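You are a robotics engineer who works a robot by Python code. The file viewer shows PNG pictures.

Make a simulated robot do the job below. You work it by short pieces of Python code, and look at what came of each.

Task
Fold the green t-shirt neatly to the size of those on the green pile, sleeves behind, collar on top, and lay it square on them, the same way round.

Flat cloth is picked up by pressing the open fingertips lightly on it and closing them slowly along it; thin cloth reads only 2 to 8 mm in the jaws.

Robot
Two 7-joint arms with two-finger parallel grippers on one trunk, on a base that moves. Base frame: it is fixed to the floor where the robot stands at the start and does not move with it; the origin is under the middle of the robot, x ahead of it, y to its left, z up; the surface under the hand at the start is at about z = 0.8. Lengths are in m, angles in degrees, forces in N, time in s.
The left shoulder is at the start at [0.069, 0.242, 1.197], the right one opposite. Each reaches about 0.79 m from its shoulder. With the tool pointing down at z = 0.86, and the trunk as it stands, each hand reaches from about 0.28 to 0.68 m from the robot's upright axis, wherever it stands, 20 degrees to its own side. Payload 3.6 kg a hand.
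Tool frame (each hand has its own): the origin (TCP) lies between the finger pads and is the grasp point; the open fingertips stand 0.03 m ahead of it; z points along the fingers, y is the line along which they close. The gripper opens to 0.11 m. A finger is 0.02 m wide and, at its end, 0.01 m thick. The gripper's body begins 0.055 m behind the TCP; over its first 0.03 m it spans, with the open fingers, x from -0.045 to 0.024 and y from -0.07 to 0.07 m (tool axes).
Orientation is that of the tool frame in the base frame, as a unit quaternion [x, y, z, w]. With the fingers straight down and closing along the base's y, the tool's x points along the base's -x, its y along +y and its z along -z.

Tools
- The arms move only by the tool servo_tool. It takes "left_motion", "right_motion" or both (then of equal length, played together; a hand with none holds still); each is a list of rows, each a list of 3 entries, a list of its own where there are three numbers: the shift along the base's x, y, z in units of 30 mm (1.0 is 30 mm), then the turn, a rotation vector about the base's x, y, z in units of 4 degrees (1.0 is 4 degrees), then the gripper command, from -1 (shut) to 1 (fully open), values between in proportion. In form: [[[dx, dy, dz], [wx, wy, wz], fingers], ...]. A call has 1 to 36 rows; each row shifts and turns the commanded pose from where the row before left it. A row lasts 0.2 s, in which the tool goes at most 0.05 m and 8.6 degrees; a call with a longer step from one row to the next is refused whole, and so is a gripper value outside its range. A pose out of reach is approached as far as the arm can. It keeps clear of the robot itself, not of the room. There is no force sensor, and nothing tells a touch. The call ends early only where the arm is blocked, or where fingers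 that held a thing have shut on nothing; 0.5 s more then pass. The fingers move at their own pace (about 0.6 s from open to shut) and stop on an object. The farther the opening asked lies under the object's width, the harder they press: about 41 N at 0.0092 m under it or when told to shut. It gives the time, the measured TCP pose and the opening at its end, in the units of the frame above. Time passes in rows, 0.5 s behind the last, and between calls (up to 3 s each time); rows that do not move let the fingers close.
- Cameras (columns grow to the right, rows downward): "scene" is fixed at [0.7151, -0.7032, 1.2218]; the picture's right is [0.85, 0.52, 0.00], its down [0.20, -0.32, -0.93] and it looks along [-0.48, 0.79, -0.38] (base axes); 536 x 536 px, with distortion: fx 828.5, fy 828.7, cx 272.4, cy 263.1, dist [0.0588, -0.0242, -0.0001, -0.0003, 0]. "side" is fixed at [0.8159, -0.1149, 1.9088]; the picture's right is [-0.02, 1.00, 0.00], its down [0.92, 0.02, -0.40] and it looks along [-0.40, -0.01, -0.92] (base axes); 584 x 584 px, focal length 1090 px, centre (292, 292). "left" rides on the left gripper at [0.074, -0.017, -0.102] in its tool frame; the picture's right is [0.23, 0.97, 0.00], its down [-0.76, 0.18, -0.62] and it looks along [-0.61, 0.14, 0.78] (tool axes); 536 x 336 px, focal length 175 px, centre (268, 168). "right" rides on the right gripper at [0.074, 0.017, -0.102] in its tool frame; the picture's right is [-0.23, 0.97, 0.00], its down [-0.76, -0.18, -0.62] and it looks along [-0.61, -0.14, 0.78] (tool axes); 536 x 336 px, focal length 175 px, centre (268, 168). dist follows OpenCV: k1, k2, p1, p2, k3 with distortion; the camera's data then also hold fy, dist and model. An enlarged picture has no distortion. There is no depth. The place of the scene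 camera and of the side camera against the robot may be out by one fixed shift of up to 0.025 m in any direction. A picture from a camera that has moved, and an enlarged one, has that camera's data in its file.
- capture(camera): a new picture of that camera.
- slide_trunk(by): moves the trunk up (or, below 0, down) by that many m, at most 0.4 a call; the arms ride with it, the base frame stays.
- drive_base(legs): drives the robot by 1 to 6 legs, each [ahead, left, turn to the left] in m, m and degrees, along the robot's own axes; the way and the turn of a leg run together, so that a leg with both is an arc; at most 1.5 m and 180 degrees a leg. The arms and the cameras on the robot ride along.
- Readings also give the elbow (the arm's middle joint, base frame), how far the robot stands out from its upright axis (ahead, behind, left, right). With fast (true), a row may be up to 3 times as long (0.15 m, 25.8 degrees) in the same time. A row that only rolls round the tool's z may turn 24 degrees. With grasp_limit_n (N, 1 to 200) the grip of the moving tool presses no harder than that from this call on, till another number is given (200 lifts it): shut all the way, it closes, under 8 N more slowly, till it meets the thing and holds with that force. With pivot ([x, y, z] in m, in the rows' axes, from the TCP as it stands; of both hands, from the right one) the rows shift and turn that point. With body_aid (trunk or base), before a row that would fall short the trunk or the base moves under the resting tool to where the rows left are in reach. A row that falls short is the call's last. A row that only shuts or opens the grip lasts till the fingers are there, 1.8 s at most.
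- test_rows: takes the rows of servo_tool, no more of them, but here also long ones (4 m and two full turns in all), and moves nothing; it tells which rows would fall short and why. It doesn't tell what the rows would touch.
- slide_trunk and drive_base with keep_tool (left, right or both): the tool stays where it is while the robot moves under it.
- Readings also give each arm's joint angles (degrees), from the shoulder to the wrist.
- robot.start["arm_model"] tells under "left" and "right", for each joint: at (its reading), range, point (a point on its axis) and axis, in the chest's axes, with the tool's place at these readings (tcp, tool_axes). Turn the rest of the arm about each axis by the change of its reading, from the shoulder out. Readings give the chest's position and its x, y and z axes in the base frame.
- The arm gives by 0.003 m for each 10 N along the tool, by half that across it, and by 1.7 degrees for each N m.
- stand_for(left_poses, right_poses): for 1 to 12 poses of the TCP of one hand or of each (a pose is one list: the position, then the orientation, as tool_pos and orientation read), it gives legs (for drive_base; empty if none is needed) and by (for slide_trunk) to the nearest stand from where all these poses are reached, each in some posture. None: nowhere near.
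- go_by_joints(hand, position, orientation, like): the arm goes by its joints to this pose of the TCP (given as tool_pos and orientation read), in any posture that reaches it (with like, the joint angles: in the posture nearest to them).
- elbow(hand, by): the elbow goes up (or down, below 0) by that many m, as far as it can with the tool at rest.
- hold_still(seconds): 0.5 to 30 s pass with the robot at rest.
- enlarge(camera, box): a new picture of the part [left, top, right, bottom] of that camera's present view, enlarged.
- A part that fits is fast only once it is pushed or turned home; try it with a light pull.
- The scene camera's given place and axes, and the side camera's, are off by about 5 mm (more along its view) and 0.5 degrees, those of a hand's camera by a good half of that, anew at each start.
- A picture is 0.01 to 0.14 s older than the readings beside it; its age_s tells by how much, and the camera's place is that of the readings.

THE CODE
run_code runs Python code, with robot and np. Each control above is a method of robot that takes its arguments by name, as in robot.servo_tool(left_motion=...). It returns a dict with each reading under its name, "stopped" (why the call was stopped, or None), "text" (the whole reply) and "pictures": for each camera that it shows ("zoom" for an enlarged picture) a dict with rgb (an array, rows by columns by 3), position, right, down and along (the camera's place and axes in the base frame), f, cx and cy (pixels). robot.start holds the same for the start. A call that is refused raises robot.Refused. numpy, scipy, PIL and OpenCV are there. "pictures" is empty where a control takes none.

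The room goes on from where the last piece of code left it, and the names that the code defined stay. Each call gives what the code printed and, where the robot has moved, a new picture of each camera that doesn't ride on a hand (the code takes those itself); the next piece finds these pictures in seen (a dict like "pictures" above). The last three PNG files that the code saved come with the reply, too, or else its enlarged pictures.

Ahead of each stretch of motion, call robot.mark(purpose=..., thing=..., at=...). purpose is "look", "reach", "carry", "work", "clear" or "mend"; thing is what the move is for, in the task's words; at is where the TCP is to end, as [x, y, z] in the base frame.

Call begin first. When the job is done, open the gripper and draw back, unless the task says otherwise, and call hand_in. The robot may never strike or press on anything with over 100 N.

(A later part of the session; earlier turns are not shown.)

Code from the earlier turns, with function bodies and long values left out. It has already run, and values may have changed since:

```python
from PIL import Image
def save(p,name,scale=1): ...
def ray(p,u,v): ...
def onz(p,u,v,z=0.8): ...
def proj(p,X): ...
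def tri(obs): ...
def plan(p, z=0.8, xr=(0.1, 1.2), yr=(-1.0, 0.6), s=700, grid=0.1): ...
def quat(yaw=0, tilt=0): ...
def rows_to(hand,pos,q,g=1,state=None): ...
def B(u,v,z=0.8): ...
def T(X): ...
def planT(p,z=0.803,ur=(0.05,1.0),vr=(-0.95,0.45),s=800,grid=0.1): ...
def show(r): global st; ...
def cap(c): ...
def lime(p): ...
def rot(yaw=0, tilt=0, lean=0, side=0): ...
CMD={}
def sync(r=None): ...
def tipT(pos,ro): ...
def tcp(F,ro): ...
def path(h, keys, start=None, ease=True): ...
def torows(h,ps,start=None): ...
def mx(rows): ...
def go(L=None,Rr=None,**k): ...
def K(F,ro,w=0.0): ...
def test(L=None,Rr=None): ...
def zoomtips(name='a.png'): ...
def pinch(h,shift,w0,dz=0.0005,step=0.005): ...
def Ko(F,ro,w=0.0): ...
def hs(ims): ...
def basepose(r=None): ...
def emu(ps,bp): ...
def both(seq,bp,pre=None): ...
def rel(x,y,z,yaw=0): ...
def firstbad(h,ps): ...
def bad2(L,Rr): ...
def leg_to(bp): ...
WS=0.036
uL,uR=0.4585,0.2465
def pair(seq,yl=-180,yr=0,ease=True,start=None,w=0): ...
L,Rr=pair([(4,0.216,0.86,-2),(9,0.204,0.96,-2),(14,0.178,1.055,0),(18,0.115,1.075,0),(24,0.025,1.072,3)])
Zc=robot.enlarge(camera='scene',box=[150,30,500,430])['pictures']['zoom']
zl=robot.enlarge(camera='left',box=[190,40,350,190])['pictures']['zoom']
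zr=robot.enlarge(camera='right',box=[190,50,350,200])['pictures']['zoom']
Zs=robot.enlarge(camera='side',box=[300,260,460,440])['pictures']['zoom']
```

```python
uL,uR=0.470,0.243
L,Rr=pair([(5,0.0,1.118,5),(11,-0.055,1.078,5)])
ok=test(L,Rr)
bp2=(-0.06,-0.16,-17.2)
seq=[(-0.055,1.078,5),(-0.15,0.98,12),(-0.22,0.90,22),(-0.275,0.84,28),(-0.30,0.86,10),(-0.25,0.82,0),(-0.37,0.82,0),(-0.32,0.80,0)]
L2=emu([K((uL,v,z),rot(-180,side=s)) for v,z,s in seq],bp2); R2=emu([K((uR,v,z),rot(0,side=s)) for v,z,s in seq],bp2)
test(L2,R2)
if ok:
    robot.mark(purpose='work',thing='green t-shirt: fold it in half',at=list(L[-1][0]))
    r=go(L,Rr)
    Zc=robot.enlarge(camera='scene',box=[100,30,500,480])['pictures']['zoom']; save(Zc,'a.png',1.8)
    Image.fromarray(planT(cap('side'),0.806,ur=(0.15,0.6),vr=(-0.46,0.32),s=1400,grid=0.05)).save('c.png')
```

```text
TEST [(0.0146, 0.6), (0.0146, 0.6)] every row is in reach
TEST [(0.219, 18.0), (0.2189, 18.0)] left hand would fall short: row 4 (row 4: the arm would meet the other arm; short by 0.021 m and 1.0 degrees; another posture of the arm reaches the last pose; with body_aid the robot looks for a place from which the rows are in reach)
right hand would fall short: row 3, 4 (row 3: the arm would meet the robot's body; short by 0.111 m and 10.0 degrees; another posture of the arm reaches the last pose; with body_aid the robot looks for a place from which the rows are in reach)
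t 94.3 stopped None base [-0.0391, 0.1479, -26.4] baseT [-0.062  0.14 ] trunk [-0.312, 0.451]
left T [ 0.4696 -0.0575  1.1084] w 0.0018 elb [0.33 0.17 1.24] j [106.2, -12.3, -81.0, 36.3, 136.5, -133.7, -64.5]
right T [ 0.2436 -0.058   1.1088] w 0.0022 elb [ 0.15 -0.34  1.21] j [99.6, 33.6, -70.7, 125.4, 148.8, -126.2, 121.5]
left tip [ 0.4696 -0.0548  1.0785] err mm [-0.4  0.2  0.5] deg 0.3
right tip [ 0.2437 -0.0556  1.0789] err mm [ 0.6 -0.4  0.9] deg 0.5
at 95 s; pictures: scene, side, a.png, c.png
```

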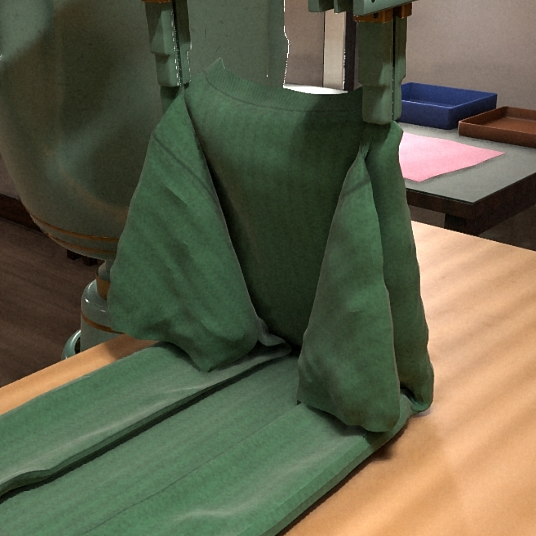

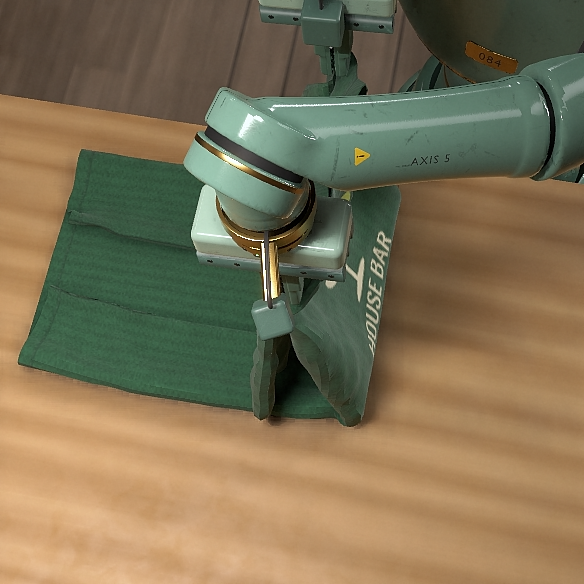

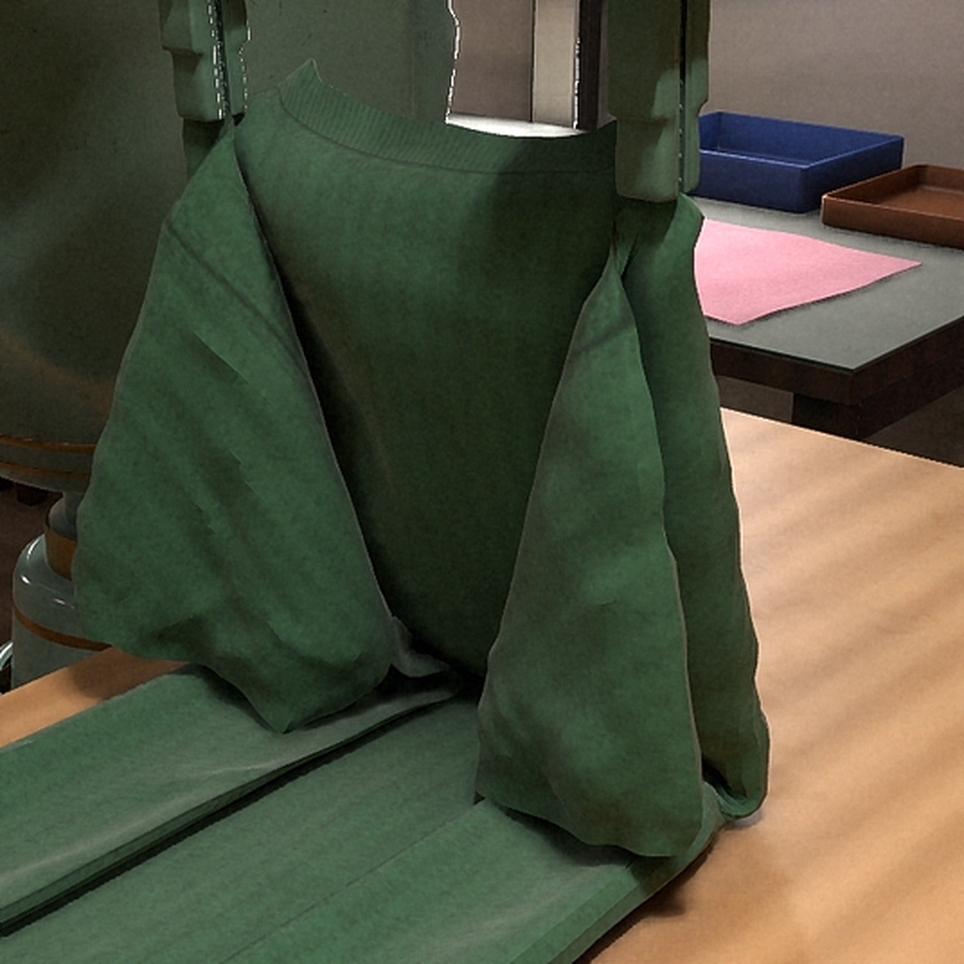

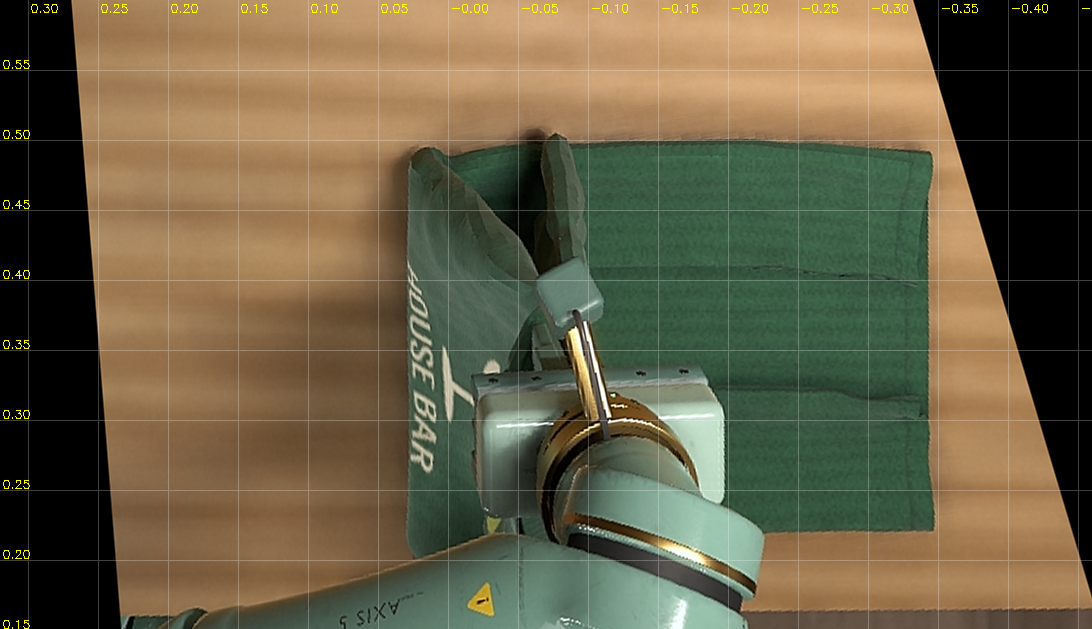

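```python
L,Rr=pair([(5,0.04,1.088,5),(10,0.135,0.997,6),(15,0.225,0.905,14),(21,0.303,0.824,22)])
if test(L,Rr):
    robot.mark(purpose='mend',thing='green t-shirt: lay the upper half back',at=list(L[-1][0]))
    r=go(L,Rr)
    P8={c:cap(c) for c in ['left','right','side']}
    Image.fromarray(np.vstack([P8['left']['rgb'],P8['right']['rgb']])).resize((804,1008),Image.LANCZOS).save('a.png')
    Zc=robot.enlarge(camera='scene',box=[200,180,536,480])['pictures']['zoom']; save(Zc,'b.png',1.8)
    Image.fromarray(planT(P8['side'],0.808,ur=(0.12,0.6),vr=(-0.42,0.32),s=1400,grid=0.05)).save('c.png')
```

```text
TEST [(0.0452, 2.4), (0.0452, 2.4)] every row is in reach
t 99.7 stopped None base [-0.0391, 0.1479, -26.4] baseT [-0.062  0.14 ] trunk [-0.312, 0.451]
left T [0.4696 0.2926 0.8521] w 0.0018 elb [0.34 0.48 1.09] j [71.5, 44.4, -83.9, 95.5, 106.1, -124.6, -67.2]
right T [0.2436 0.2914 0.8526] w 0.0022 elb [ 0.18 -0.06  1.  ] j [56.2, -17.2, -88.7, 84.5, 79.6, -92.1, 107.8]
left tip [0.4694 0.3038 0.8243] err mm [-0.4  0.9  0.3] deg 0.3
right tip [0.2436 0.3026 0.8248] err mm [ 0.6 -0.4  0.8] deg 0.2
at 100 s; pictures: scene, side, a.png, b.png, c.png
```

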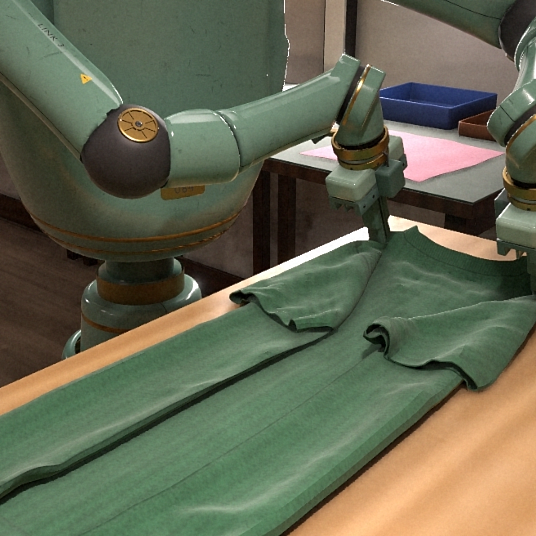

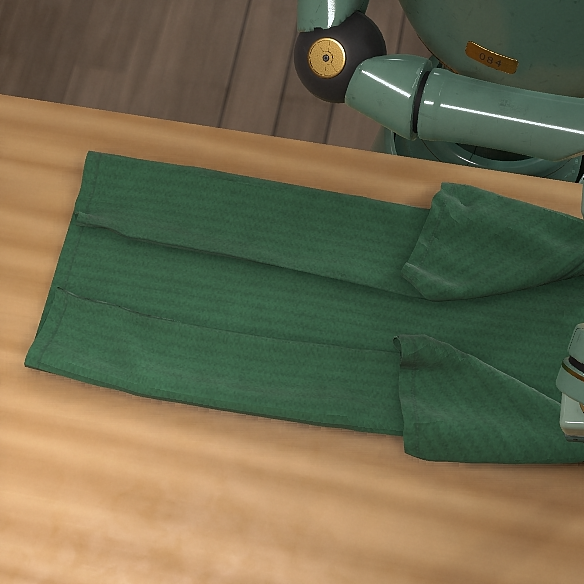

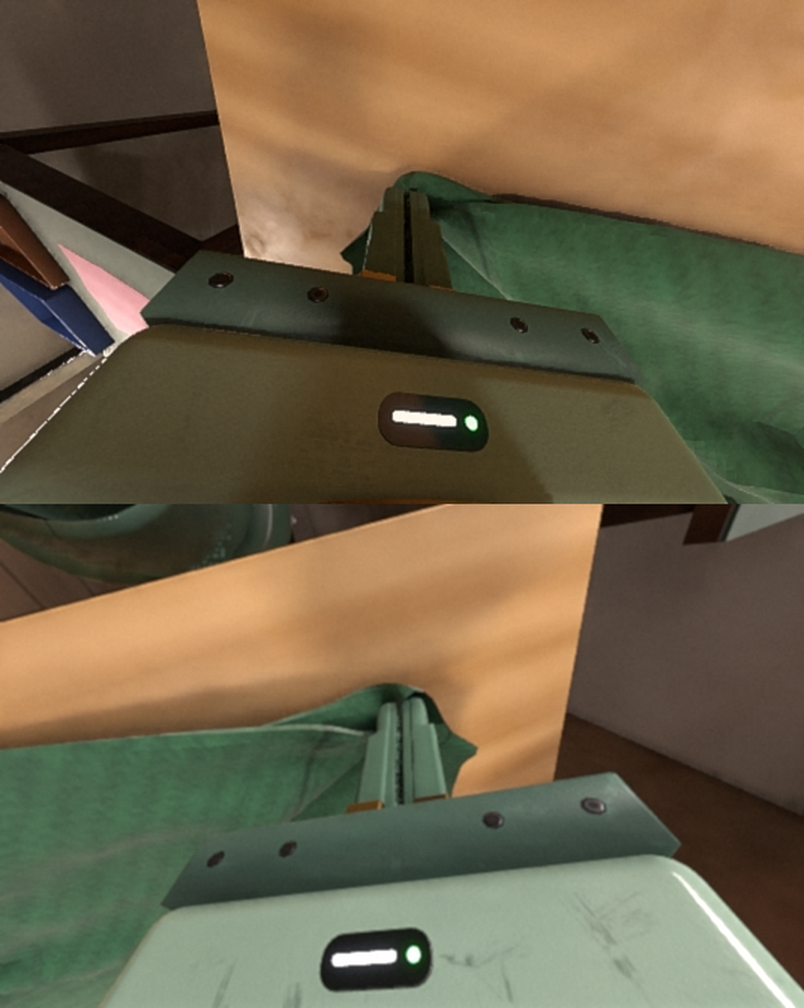

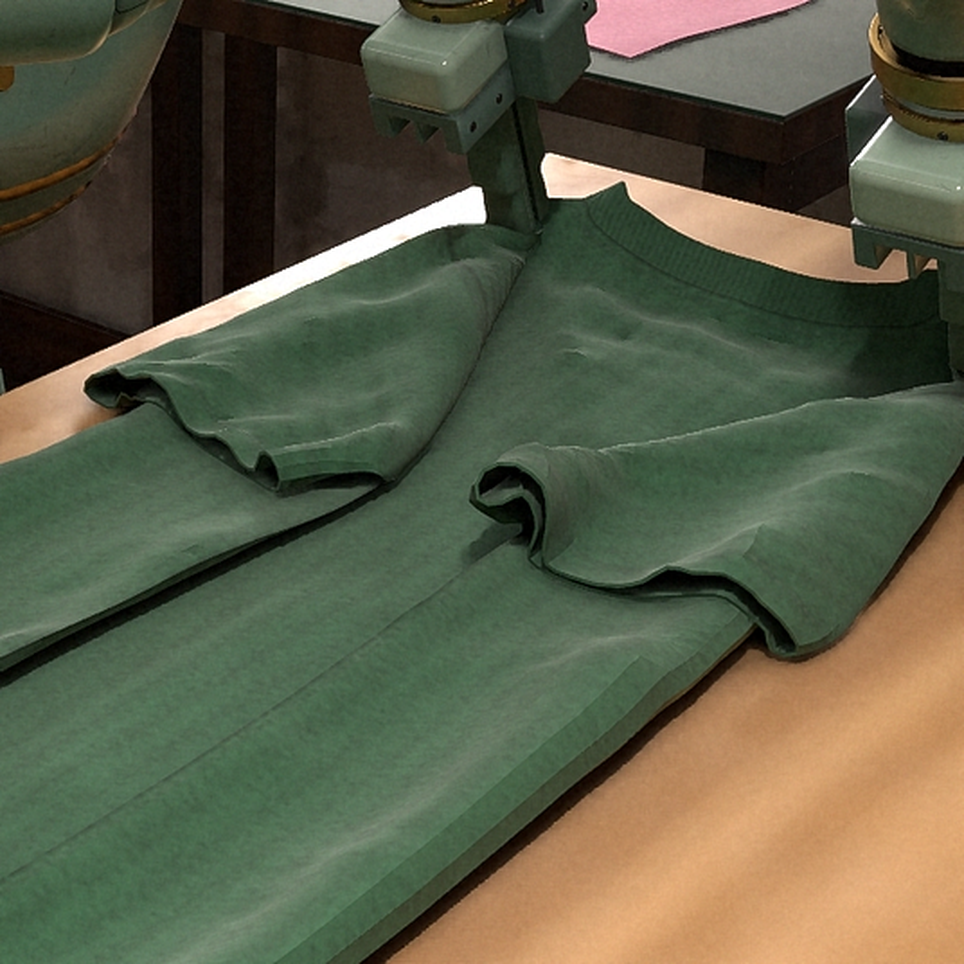

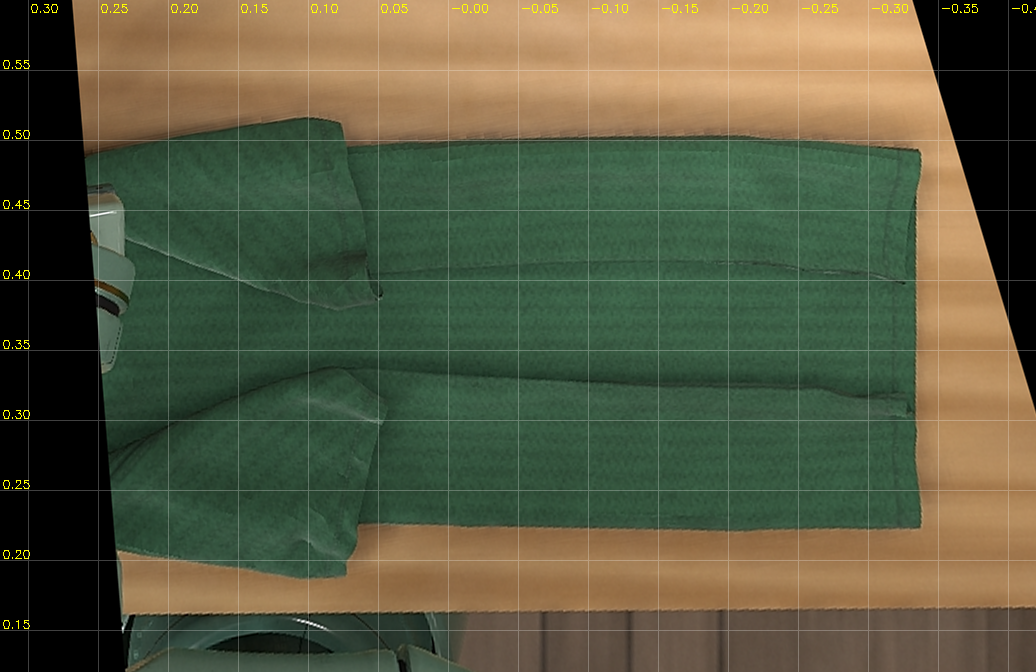

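```python
L,Rr=pair([(2,0.308,0.815,20,0),(4,0.308,0.817,18,0.022),(9,0.295,0.875,5,0.028)],ease=False)
if test(L,Rr):
    robot.mark(purpose='clear',thing='green t-shirt: shoulders',at=list(L[-1][0]))
    r=go(L,Rr)
    P8={c:cap(c) for c in ['left','right','side']}
    Image.fromarray(hs([planT(P8['left'],0.808,ur=(0.34,0.54),vr=(0.04,0.40),s=1600,grid=0.02),planT(P8['right'],0.808,ur=(0.16,0.36),vr=(0.04,0.40),s=1600,grid=0.02)])).save('a.png')
    Zc=robot.enlarge(camera='scene',box=[200,180,536,480])['pictures']['zoom']; save(Zc,'b.png',1.8)
    for bp in [(-0.08,-0.20,-17),(-0.10,-0.20,-17)]:
        L2=emu([K((0.40,-0.02,0.88),rot(-180)),K((0.199,0.103,0.84),rot(-180)),K((0.199,0.103,0.80),rot(-180)),K((0.305,0.148,0.92),rot(-180,lean=-10)),K((0.40,0.189,0.83),rot(-180,lean=-25)),K((0.51,0.108,0.84),rot(-180)),K((0.51,0.108,0.80),rot(-180)),K((0.40,0.15,0.92),rot(-180,lean=15)),K((0.30,0.19,0.83),rot(-180,lean=25)),K((0.25,0.2,0.82),rot(-180)),K((0.455,-0.31,0.80),rot(-180))],bp)
        R2=emu([K((0.26,-0.31,0.87),rot(0))]*11,bp)
        test(L2,R2)
```

```text
TEST [(0.0184, 2.6), (0.0184, 2.6)] right hand would fall short: row 6, 7, 8, 9 (row 6: joint 2 at its end (1 is at the shoulder); short by 0.004 m and 1.0 degrees; no clear posture reaches the last pose from here; it does with the base -0.071 m ahead and 0.071 to the left; it does with the tool turned by [12.0, 9.0, 1.0] degrees about the base axes; with body_aid the robot looks for a place from which the rows are in reach)
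at 100 s; pictures: scene, side
```

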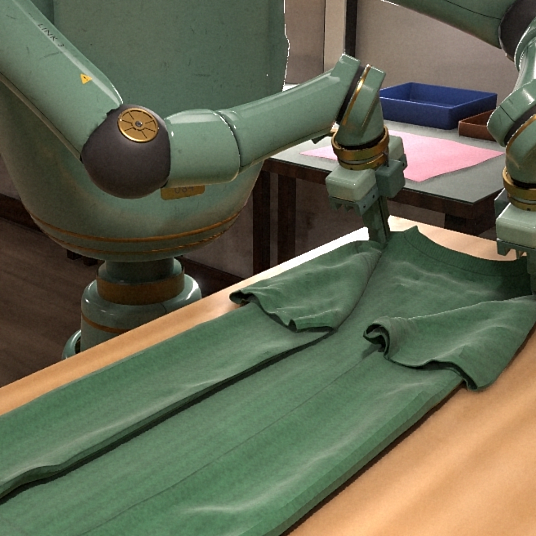

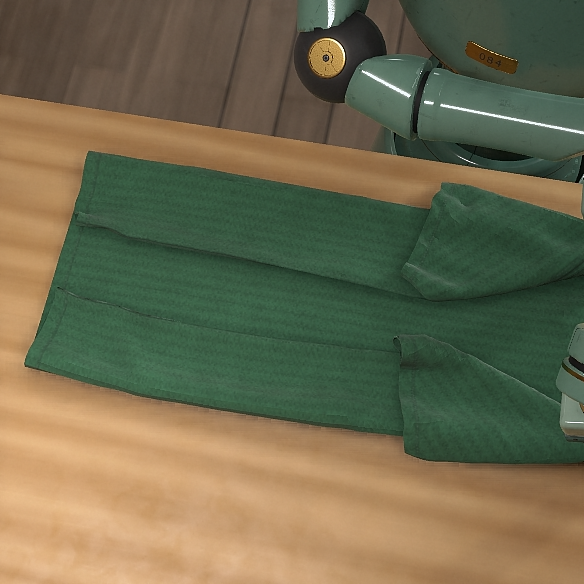

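```python
L,Rr=pair([(2,0.307,0.816,22,0),(4,0.307,0.819,22,0.022),(7,0.293,0.856,20,0.028),(12,0.225,0.885,3,0.028)],ease=False)
if test(L,Rr):
    robot.mark(purpose='clear',thing='green t-shirt: shoulders',at=list(L[-1][0]))
    r=go(L,Rr)
    P8={c:cap(c) for c in ['left','right','side']}
    Image.fromarray(np.vstack([planT(P8['left'],0.808,ur=(0.30,0.56),vr=(0.02,0.42),s=2000,grid=0.02),planT(P8['right'],0.808,ur=(0.15,0.36),vr=(0.02,0.42),s=2000,grid=0.02)])).save('a.png')
    Zc=robot.enlarge(camera='scene',box=[200,180,536,480])['pictures']['zoom']; save(Zc,'b.png',1.8)
    for bp in [(-0.08,-0.20,-17),(-0.10,-0.20,-17)]:
        L2=emu([K((0.40,-0.02,0.88),rot(-180)),K((0.199,0.103,0.84),rot(-180)),K((0.199,0.103,0.80),rot(-180)),K((0.305,0.148,0.92),rot(-180,lean=-10)),K((0.40,0.189,0.83),rot(-180,lean=-25)),K((0.51,0.108,0.84),rot(-180)),K((0.51,0.108,0.80),rot(-180)),K((0.40,0.15,0.92),rot(-180,lean=15)),K((0.30,0.19,0.83),rot(-180,lean=25)),K((0.25,0.2,0.82),rot(-180)),K((0.45,-0.1,0.86),rot(-180)),K((0.455,-0.31,0.80),rot(-180))],bp)
        R2=emu([K((0.26,-0.31,0.87),rot(0))]*12,bp)
        test(L2,R2)
```

```text
TEST [(0.0168, 3.4), (0.0168, 3.4)] every row is in reach
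t 102.5 stopped None base [-0.0391, 0.1479, -26.4] baseT [-0.062  0.14 ] trunk [-0.312, 0.451]
left T [0.4694 0.2242 0.9159] w 0.0288 elb [0.35 0.48 1.11] j [74.0, 45.1, -74.4, 101.2, 111.1, -115.6, -70.7]
right T [0.2426 0.2234 0.9162] w 0.0277 elb [ 0.22 -0.07  1.08] j [73.9, -17.1, -90.4, 92.9, 105.7, -116.0, 130.0]
left tip [0.4693 0.2257 0.8859] err mm [-0.6  0.8  0.9] deg 0.4
right tip [0.2427 0.225  0.8862] err mm [-0.4 -0.1  1.2] deg 0.2
TEST [(0.3628, 25.0), (0.1984, 3.0)] left hand would fall short: row 2, 3 (row 2: joint 4 at its end (1 is at the shoulder); short by 0.071 m and 0.0 degrees; another posture of the arm reaches the last pose; with body_aid the robot looks for a place from which the rows are in reach)
TEST [(0.3628, 25.0), (0.2029, 3.0)] left hand would fall short: row 2 (row 2: joint 4 at its end (1 is at the shoulder); short by 0.035 m and 0.0 degrees; another posture of the arm reaches the last pose; with body_aid the robot looks for a place from which the rows are in reach)
at 102 s; pictures: scene, side, a.png, b.png
```

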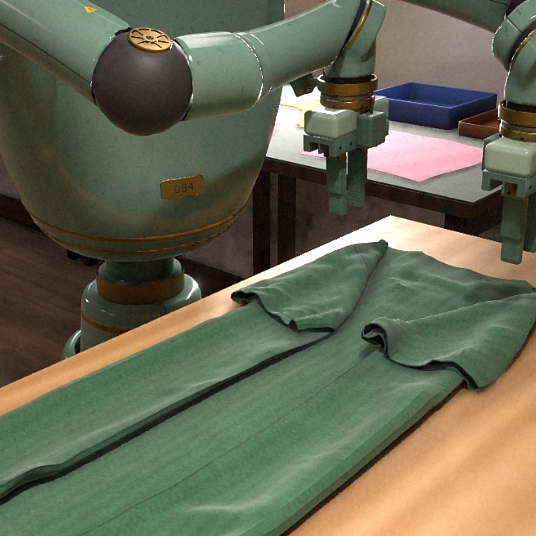

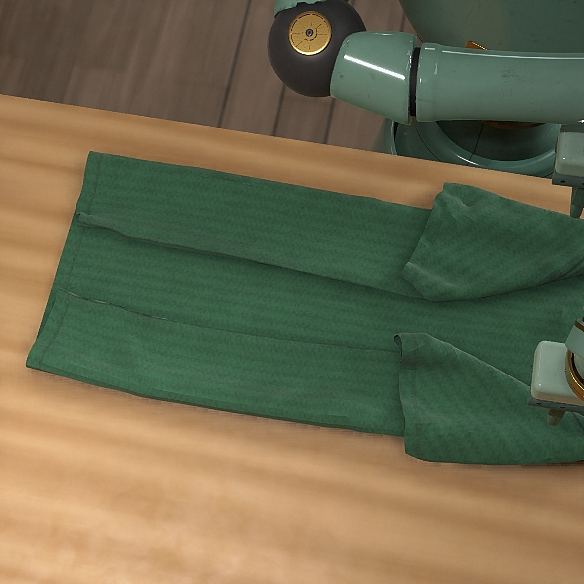

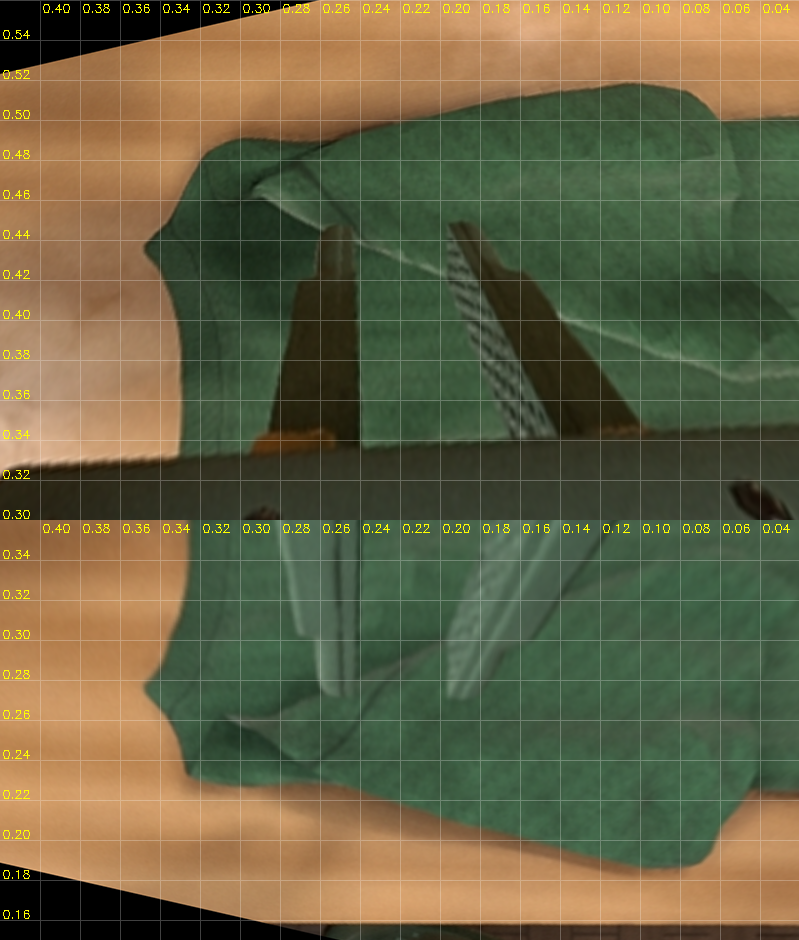

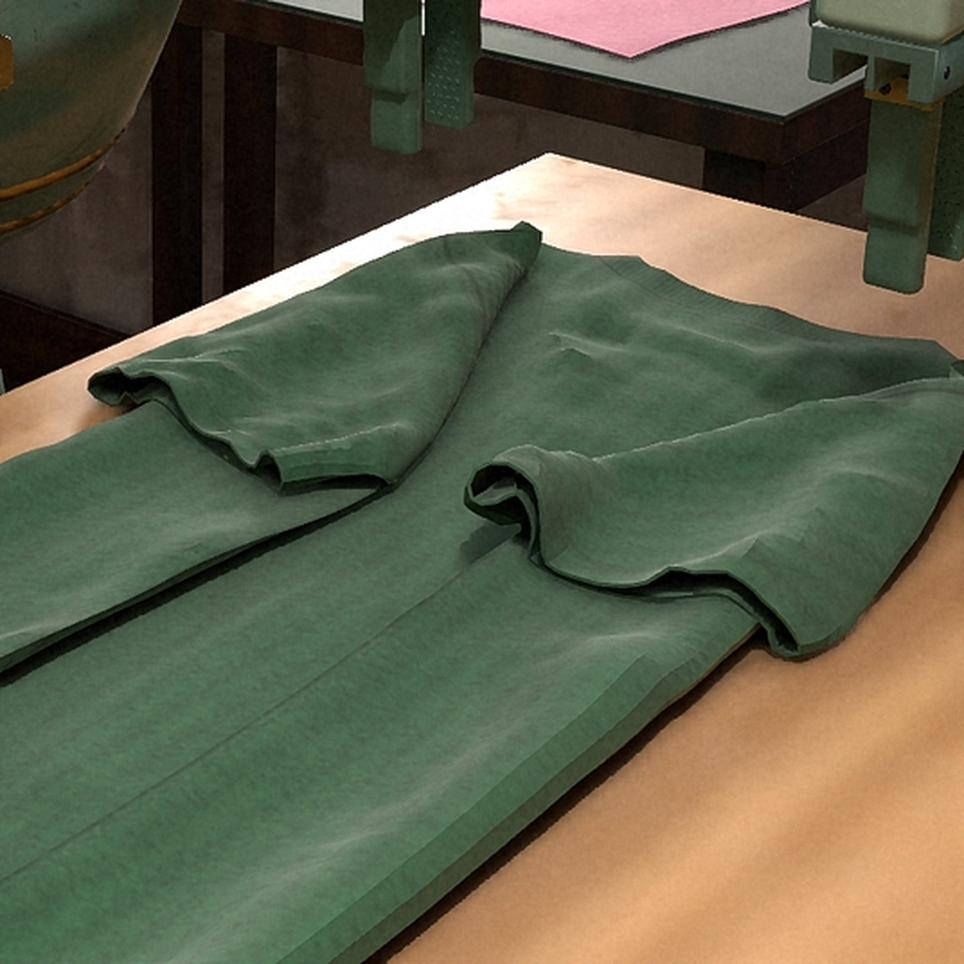

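```python
bp=(-0.09,-0.245,-17)
L2=emu([K((0.40,-0.1,0.88),rot(-180)),K((0.199,0.103,0.84),rot(-180)),K((0.199,0.103,0.80),rot(-180)),K((0.305,0.148,0.92),rot(-180,lean=-10)),K((0.40,0.189,0.83),rot(-180,lean=-25)),K((0.51,0.108,0.84),rot(-180)),K((0.51,0.108,0.80),rot(-180)),K((0.40,0.15,0.92),rot(-180,lean=15)),K((0.30,0.19,0.83),rot(-180,lean=25)),K((0.25,0.2,0.82),rot(-180)),K((0.45,-0.1,0.86),rot(-180)),K((0.455,-0.31,0.80),rot(-180)),K((0.455,-0.39,1.05),rot(-180)),K((0.455,-0.16,1.12),rot(-180))],bp)
R2=emu([K((0.262,-0.31,0.87),rot(0))]*11+[K((0.262,-0.31,0.80),rot(0)),K((0.262,-0.39,1.05),rot(0)),K((0.262,-0.16,1.12),rot(0))],bp)
if test(L2,R2):
    lg=leg_to(bp); print(lg)
    robot.mark(purpose='mend',thing='green t-shirt: sleeves',at=list(B(0.44,-0.16,0.916)))
    r=robot.drive_base(legs=[lg]); show(r); sync(); print(basepose())
    Image.fromarray(planT(cap('side'),0.808,ur=(0.12,0.6),vr=(-0.42,0.32),s=1400,grid=0.05)).save('c.png')
```

```text
TEST [(0.3628, 25.0), (0.2625, 3.0)] every row is in reach
[0.08660140086810555, -0.3758993682314473, 0.1999999999999993]
t 105.2 stopped None base [-0.1341, -0.2325, -26.2] baseT [-0.095 -0.251] trunk [-0.312, 0.451]
left T [ 0.441  -0.1646  0.9158] w 0.0288 elb [0.32 0.09 1.11] j [74.0, 45.0, -74.3, 101.0, 111.1, -115.6, -70.8]
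right T [ 0.2145 -0.1662  0.9151] w 0.0277 elb [ 0.19 -0.46  1.08] j [74.0, -17.3, -90.5, 92.4, 105.9, -116.1, 129.8]
[ -0.0952026   -0.25094925 -17.        ]
at 105 s; pictures: scene, side, c.png
```

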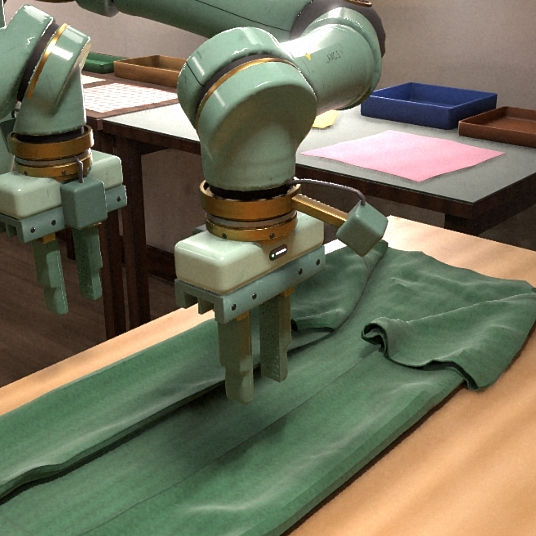

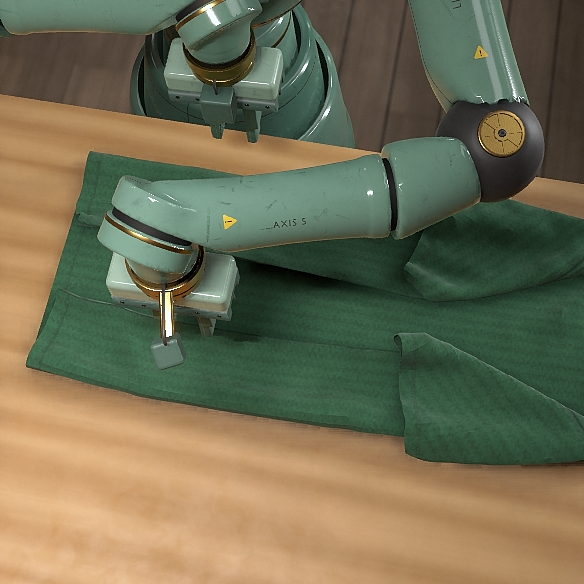

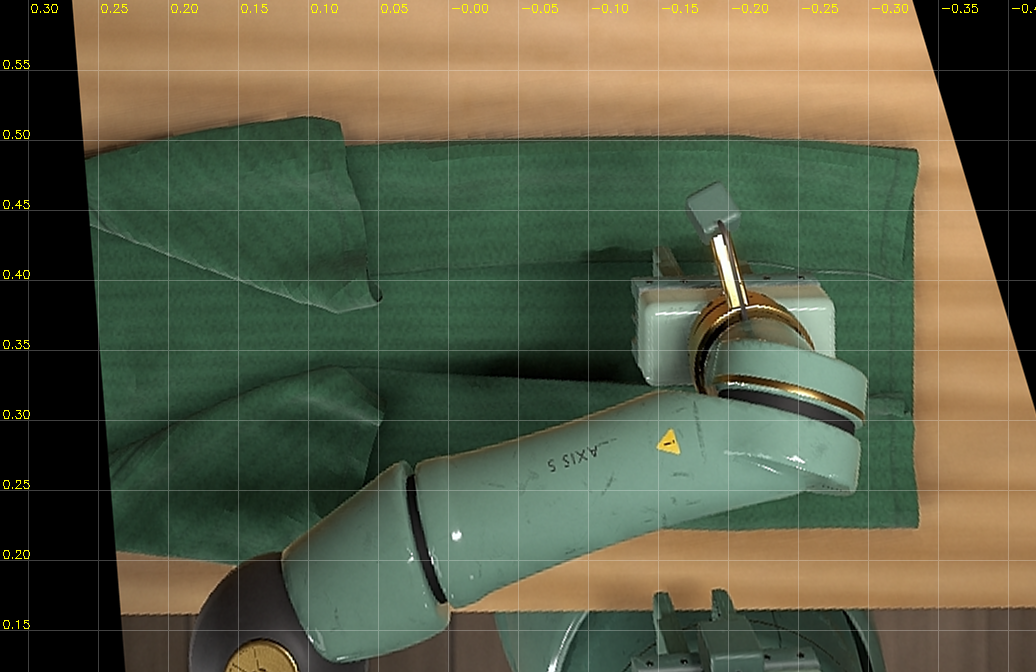

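```python
WP=0.03
L=path('left',[(10,(0.225,0.085,0.868),rot(-180),WP),(14,(0.199,0.104,0.83),rot(-180),WP)])
Rr=path('right',[(14,(0.262,-0.31,0.86),rot(0),0.046)])
if test(L,Rr):
    robot.mark(purpose='mend',thing='green t-shirt: near sleeve',at=list(L[-1][0]))
    r=go(L,Rr)
    P9={c:cap(c) for c in ['left','right']}
    save(P9['left'],'a.png',1.6)
    Image.fromarray(hs([planT(P9['left'],0.808,ur=(0.14,0.30),vr=(0.03,0.19),s=3000,grid=0.02),planT(P9['right'],0.806,ur=(0.19,0.35),vr=(-0.40,-0.24),s=3000,grid=0.02)])).save('c.png')
```

```text
TEST [(0.0497, 0.4), (0.0168, 0.3)] every row is in reach
t 108.4 stopped None base [-0.1341, -0.2325, -26.2] baseT [-0.095 -0.251] trunk [-0.312, 0.451]
left T [0.1986 0.1042 0.8603] w 0.0288 elb [0.08 0.27 1.26] j [51.3, 111.0, -95.9, 141.2, 70.8, -56.1, -105.5]
right T [ 0.2613 -0.3102  0.8903] w 0.0457 elb [ 0.18 -0.59  1.07] j [73.4, 6.1, -87.8, 103.2, 104.8, -116.0, 117.3]
left tip [0.1985 0.1042 0.8303] err mm [-0.4  0.2  0.3] deg 0.2
right tip [ 0.2613 -0.31    0.8603] err mm [-0.7 -0.2  0.3] deg 0.4
at 108 s; pictures: scene, side, a.png, c.png
```

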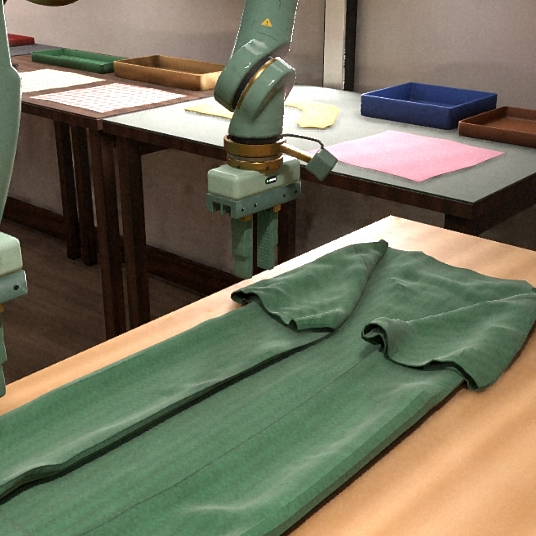

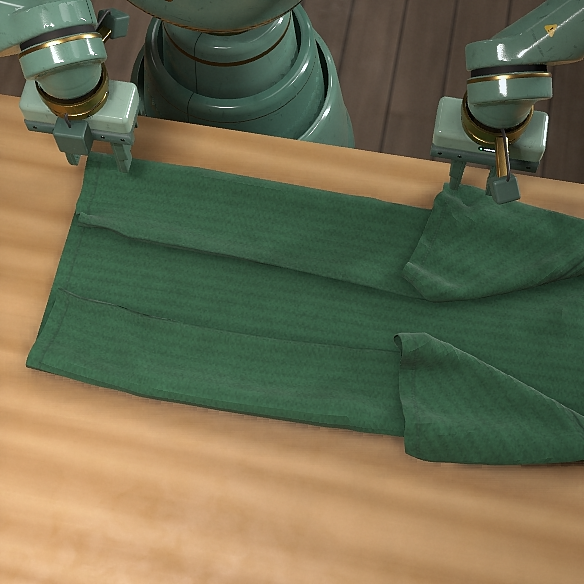

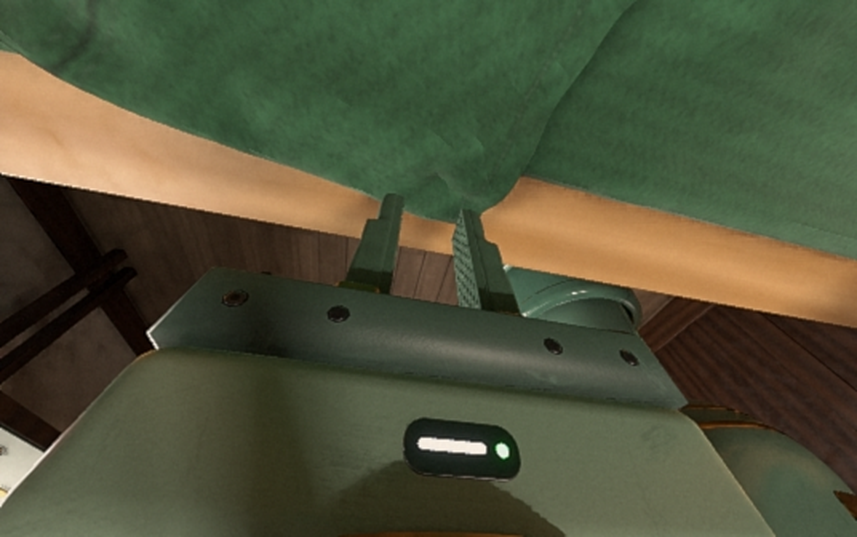

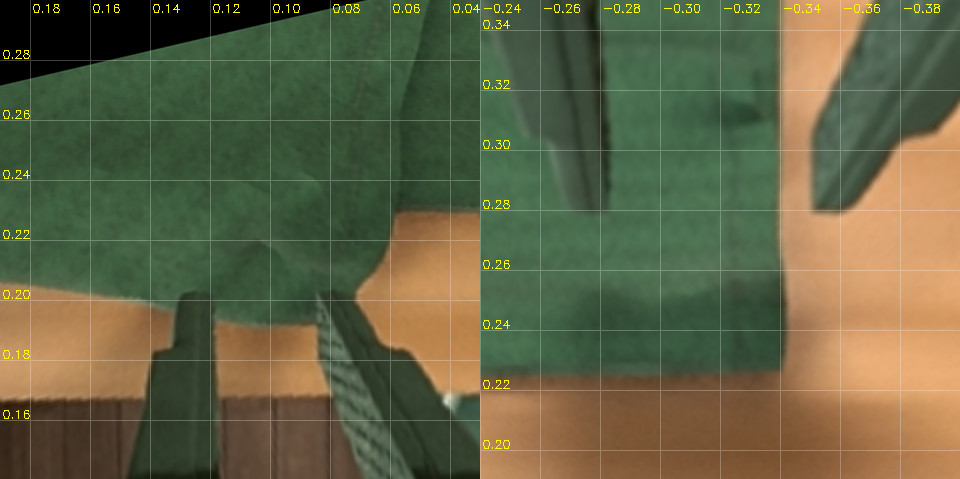

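```python
L=path('left',[(2,(0.204,0.101,0.810),rot(-180),WP),(5,(0.204,0.101,0.7995),rot(-180),WP),(6,(0.204,0.101,0.7995),rot(-180),WP)],ease=False)
old=CMD['left']; CMD['left']=L[-1]; L+=pinch('left',np.array([0,0.006]),WP,step=0.004); CMD['left']=old
if test(L):
    robot.mark(purpose='mend',thing='green t-shirt: near sleeve',at=list(L[-1][0]))
    r=go(L)
    z=robot.enlarge(camera='left',box=[188,70,348,180])['pictures']['zoom']; save(z,'a.png',1.5)
    Zc=robot.enlarge(camera='scene',box=[200,230,400,400])['pictures']['zoom']; save(Zc,'b.png',1.5)
```

```text
TEST [(0.0124, 0.0)] every row is in reach
t 116.8 stopped None base [-0.1341, -0.2325, -26.2] baseT [-0.095 -0.251] trunk [-0.312, 0.451]
left T [0.2033 0.1072 0.8323] w 0.0029 elb [0.09 0.27 1.24] j [49.8, 106.3, -98.7, 136.8, 64.6, -52.5, -103.0]
right T [ 0.2612 -0.3104  0.8902] w 0.0457 elb [ 0.18 -0.59  1.07] j [73.5, 6.1, -87.8, 103.2, 104.9, -116.0, 117.4]
left tip [0.2035 0.1071 0.8023] err mm [-0.7  0.2  2.3] deg 0.4
right tip [ 0.2612 -0.3102  0.8602] err mm [-0.8 -0.4  0.2] deg 0.4
at 117 s; pictures: scene, side, a.png, b.png
```

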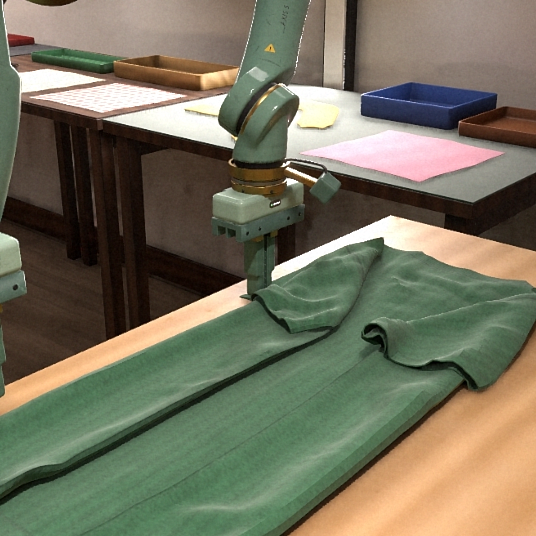

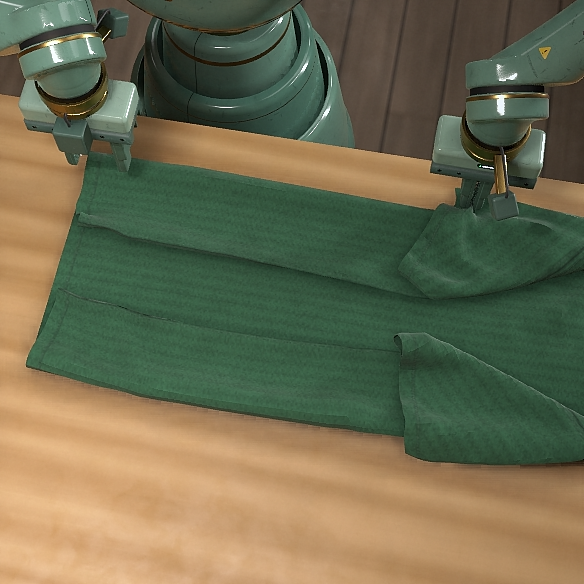

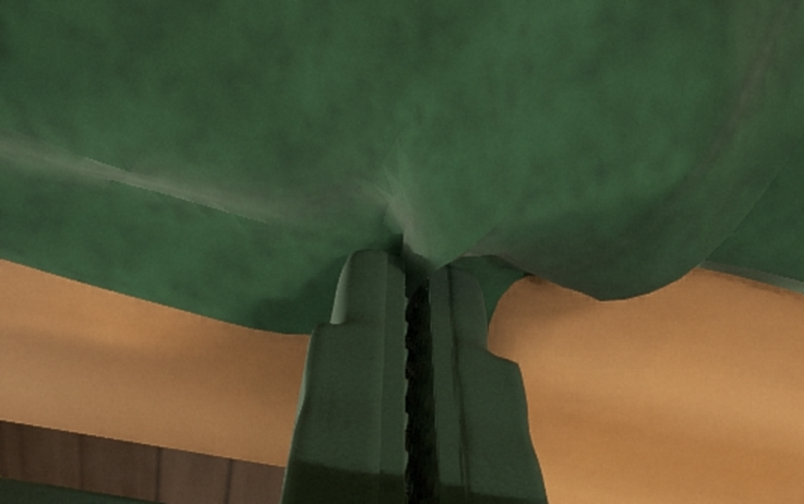

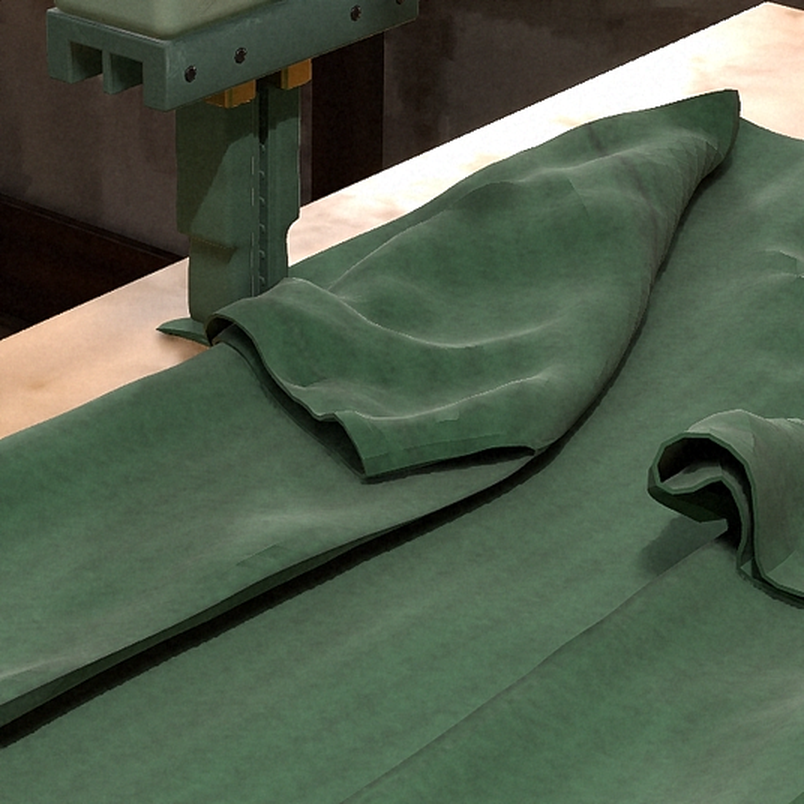

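```python
L=path('left',[(5,(0.24,0.121,0.868),rot(-177,lean=-10),0),(9,(0.305,0.151,0.915),rot(-172,lean=-18),0),(13,(0.358,0.177,0.868),rot(-165,lean=-26),0),(18,(0.392,0.194,0.83),rot(-160,lean=-34),0)])
if test(L):
    robot.mark(purpose='mend',thing='green t-shirt: turn the near sleeve in',at=list(L[-1][0]))
    r=go(L)
    save(cap('left'),'a.png',1.6)
    Zc=robot.enlarge(camera='scene',box=[220,200,520,430])['pictures']['zoom']; save(Zc,'b.png',1.7)
    Image.fromarray(planT(cap('side'),0.81,ur=(0.15,0.56),vr=(-0.2,0.32),s=1800,grid=0.05)).save('c.png')
```

```text
TEST [(0.0367, 4.1)] every row is in reach
t 120.9 stopped None base [-0.1341, -0.2325, -26.2] baseT [-0.095 -0.251] trunk [-0.312, 0.451]
left T [0.4079 0.1947 0.8549] w 0.0025 elb [0.24 0.19 1.11] j [55.8, 66.8, -62.6, 58.0, 135.3, -133.2, -105.9]
right T [ 0.2616 -0.3103  0.89  ] w 0.0457 elb [ 0.18 -0.59  1.07] j [73.5, 6.1, -87.8, 103.2, 104.9, -116.0, 117.4]
left tip [0.3912 0.1946 0.83  ] err mm [-0.9  0.7  0. ] deg 0.4
right tip [ 0.2616 -0.3101  0.86  ] err mm [-0.4 -0.3  0. ] deg 0.4
at 121 s; pictures: scene, side, a.png, b.png, c.png
```

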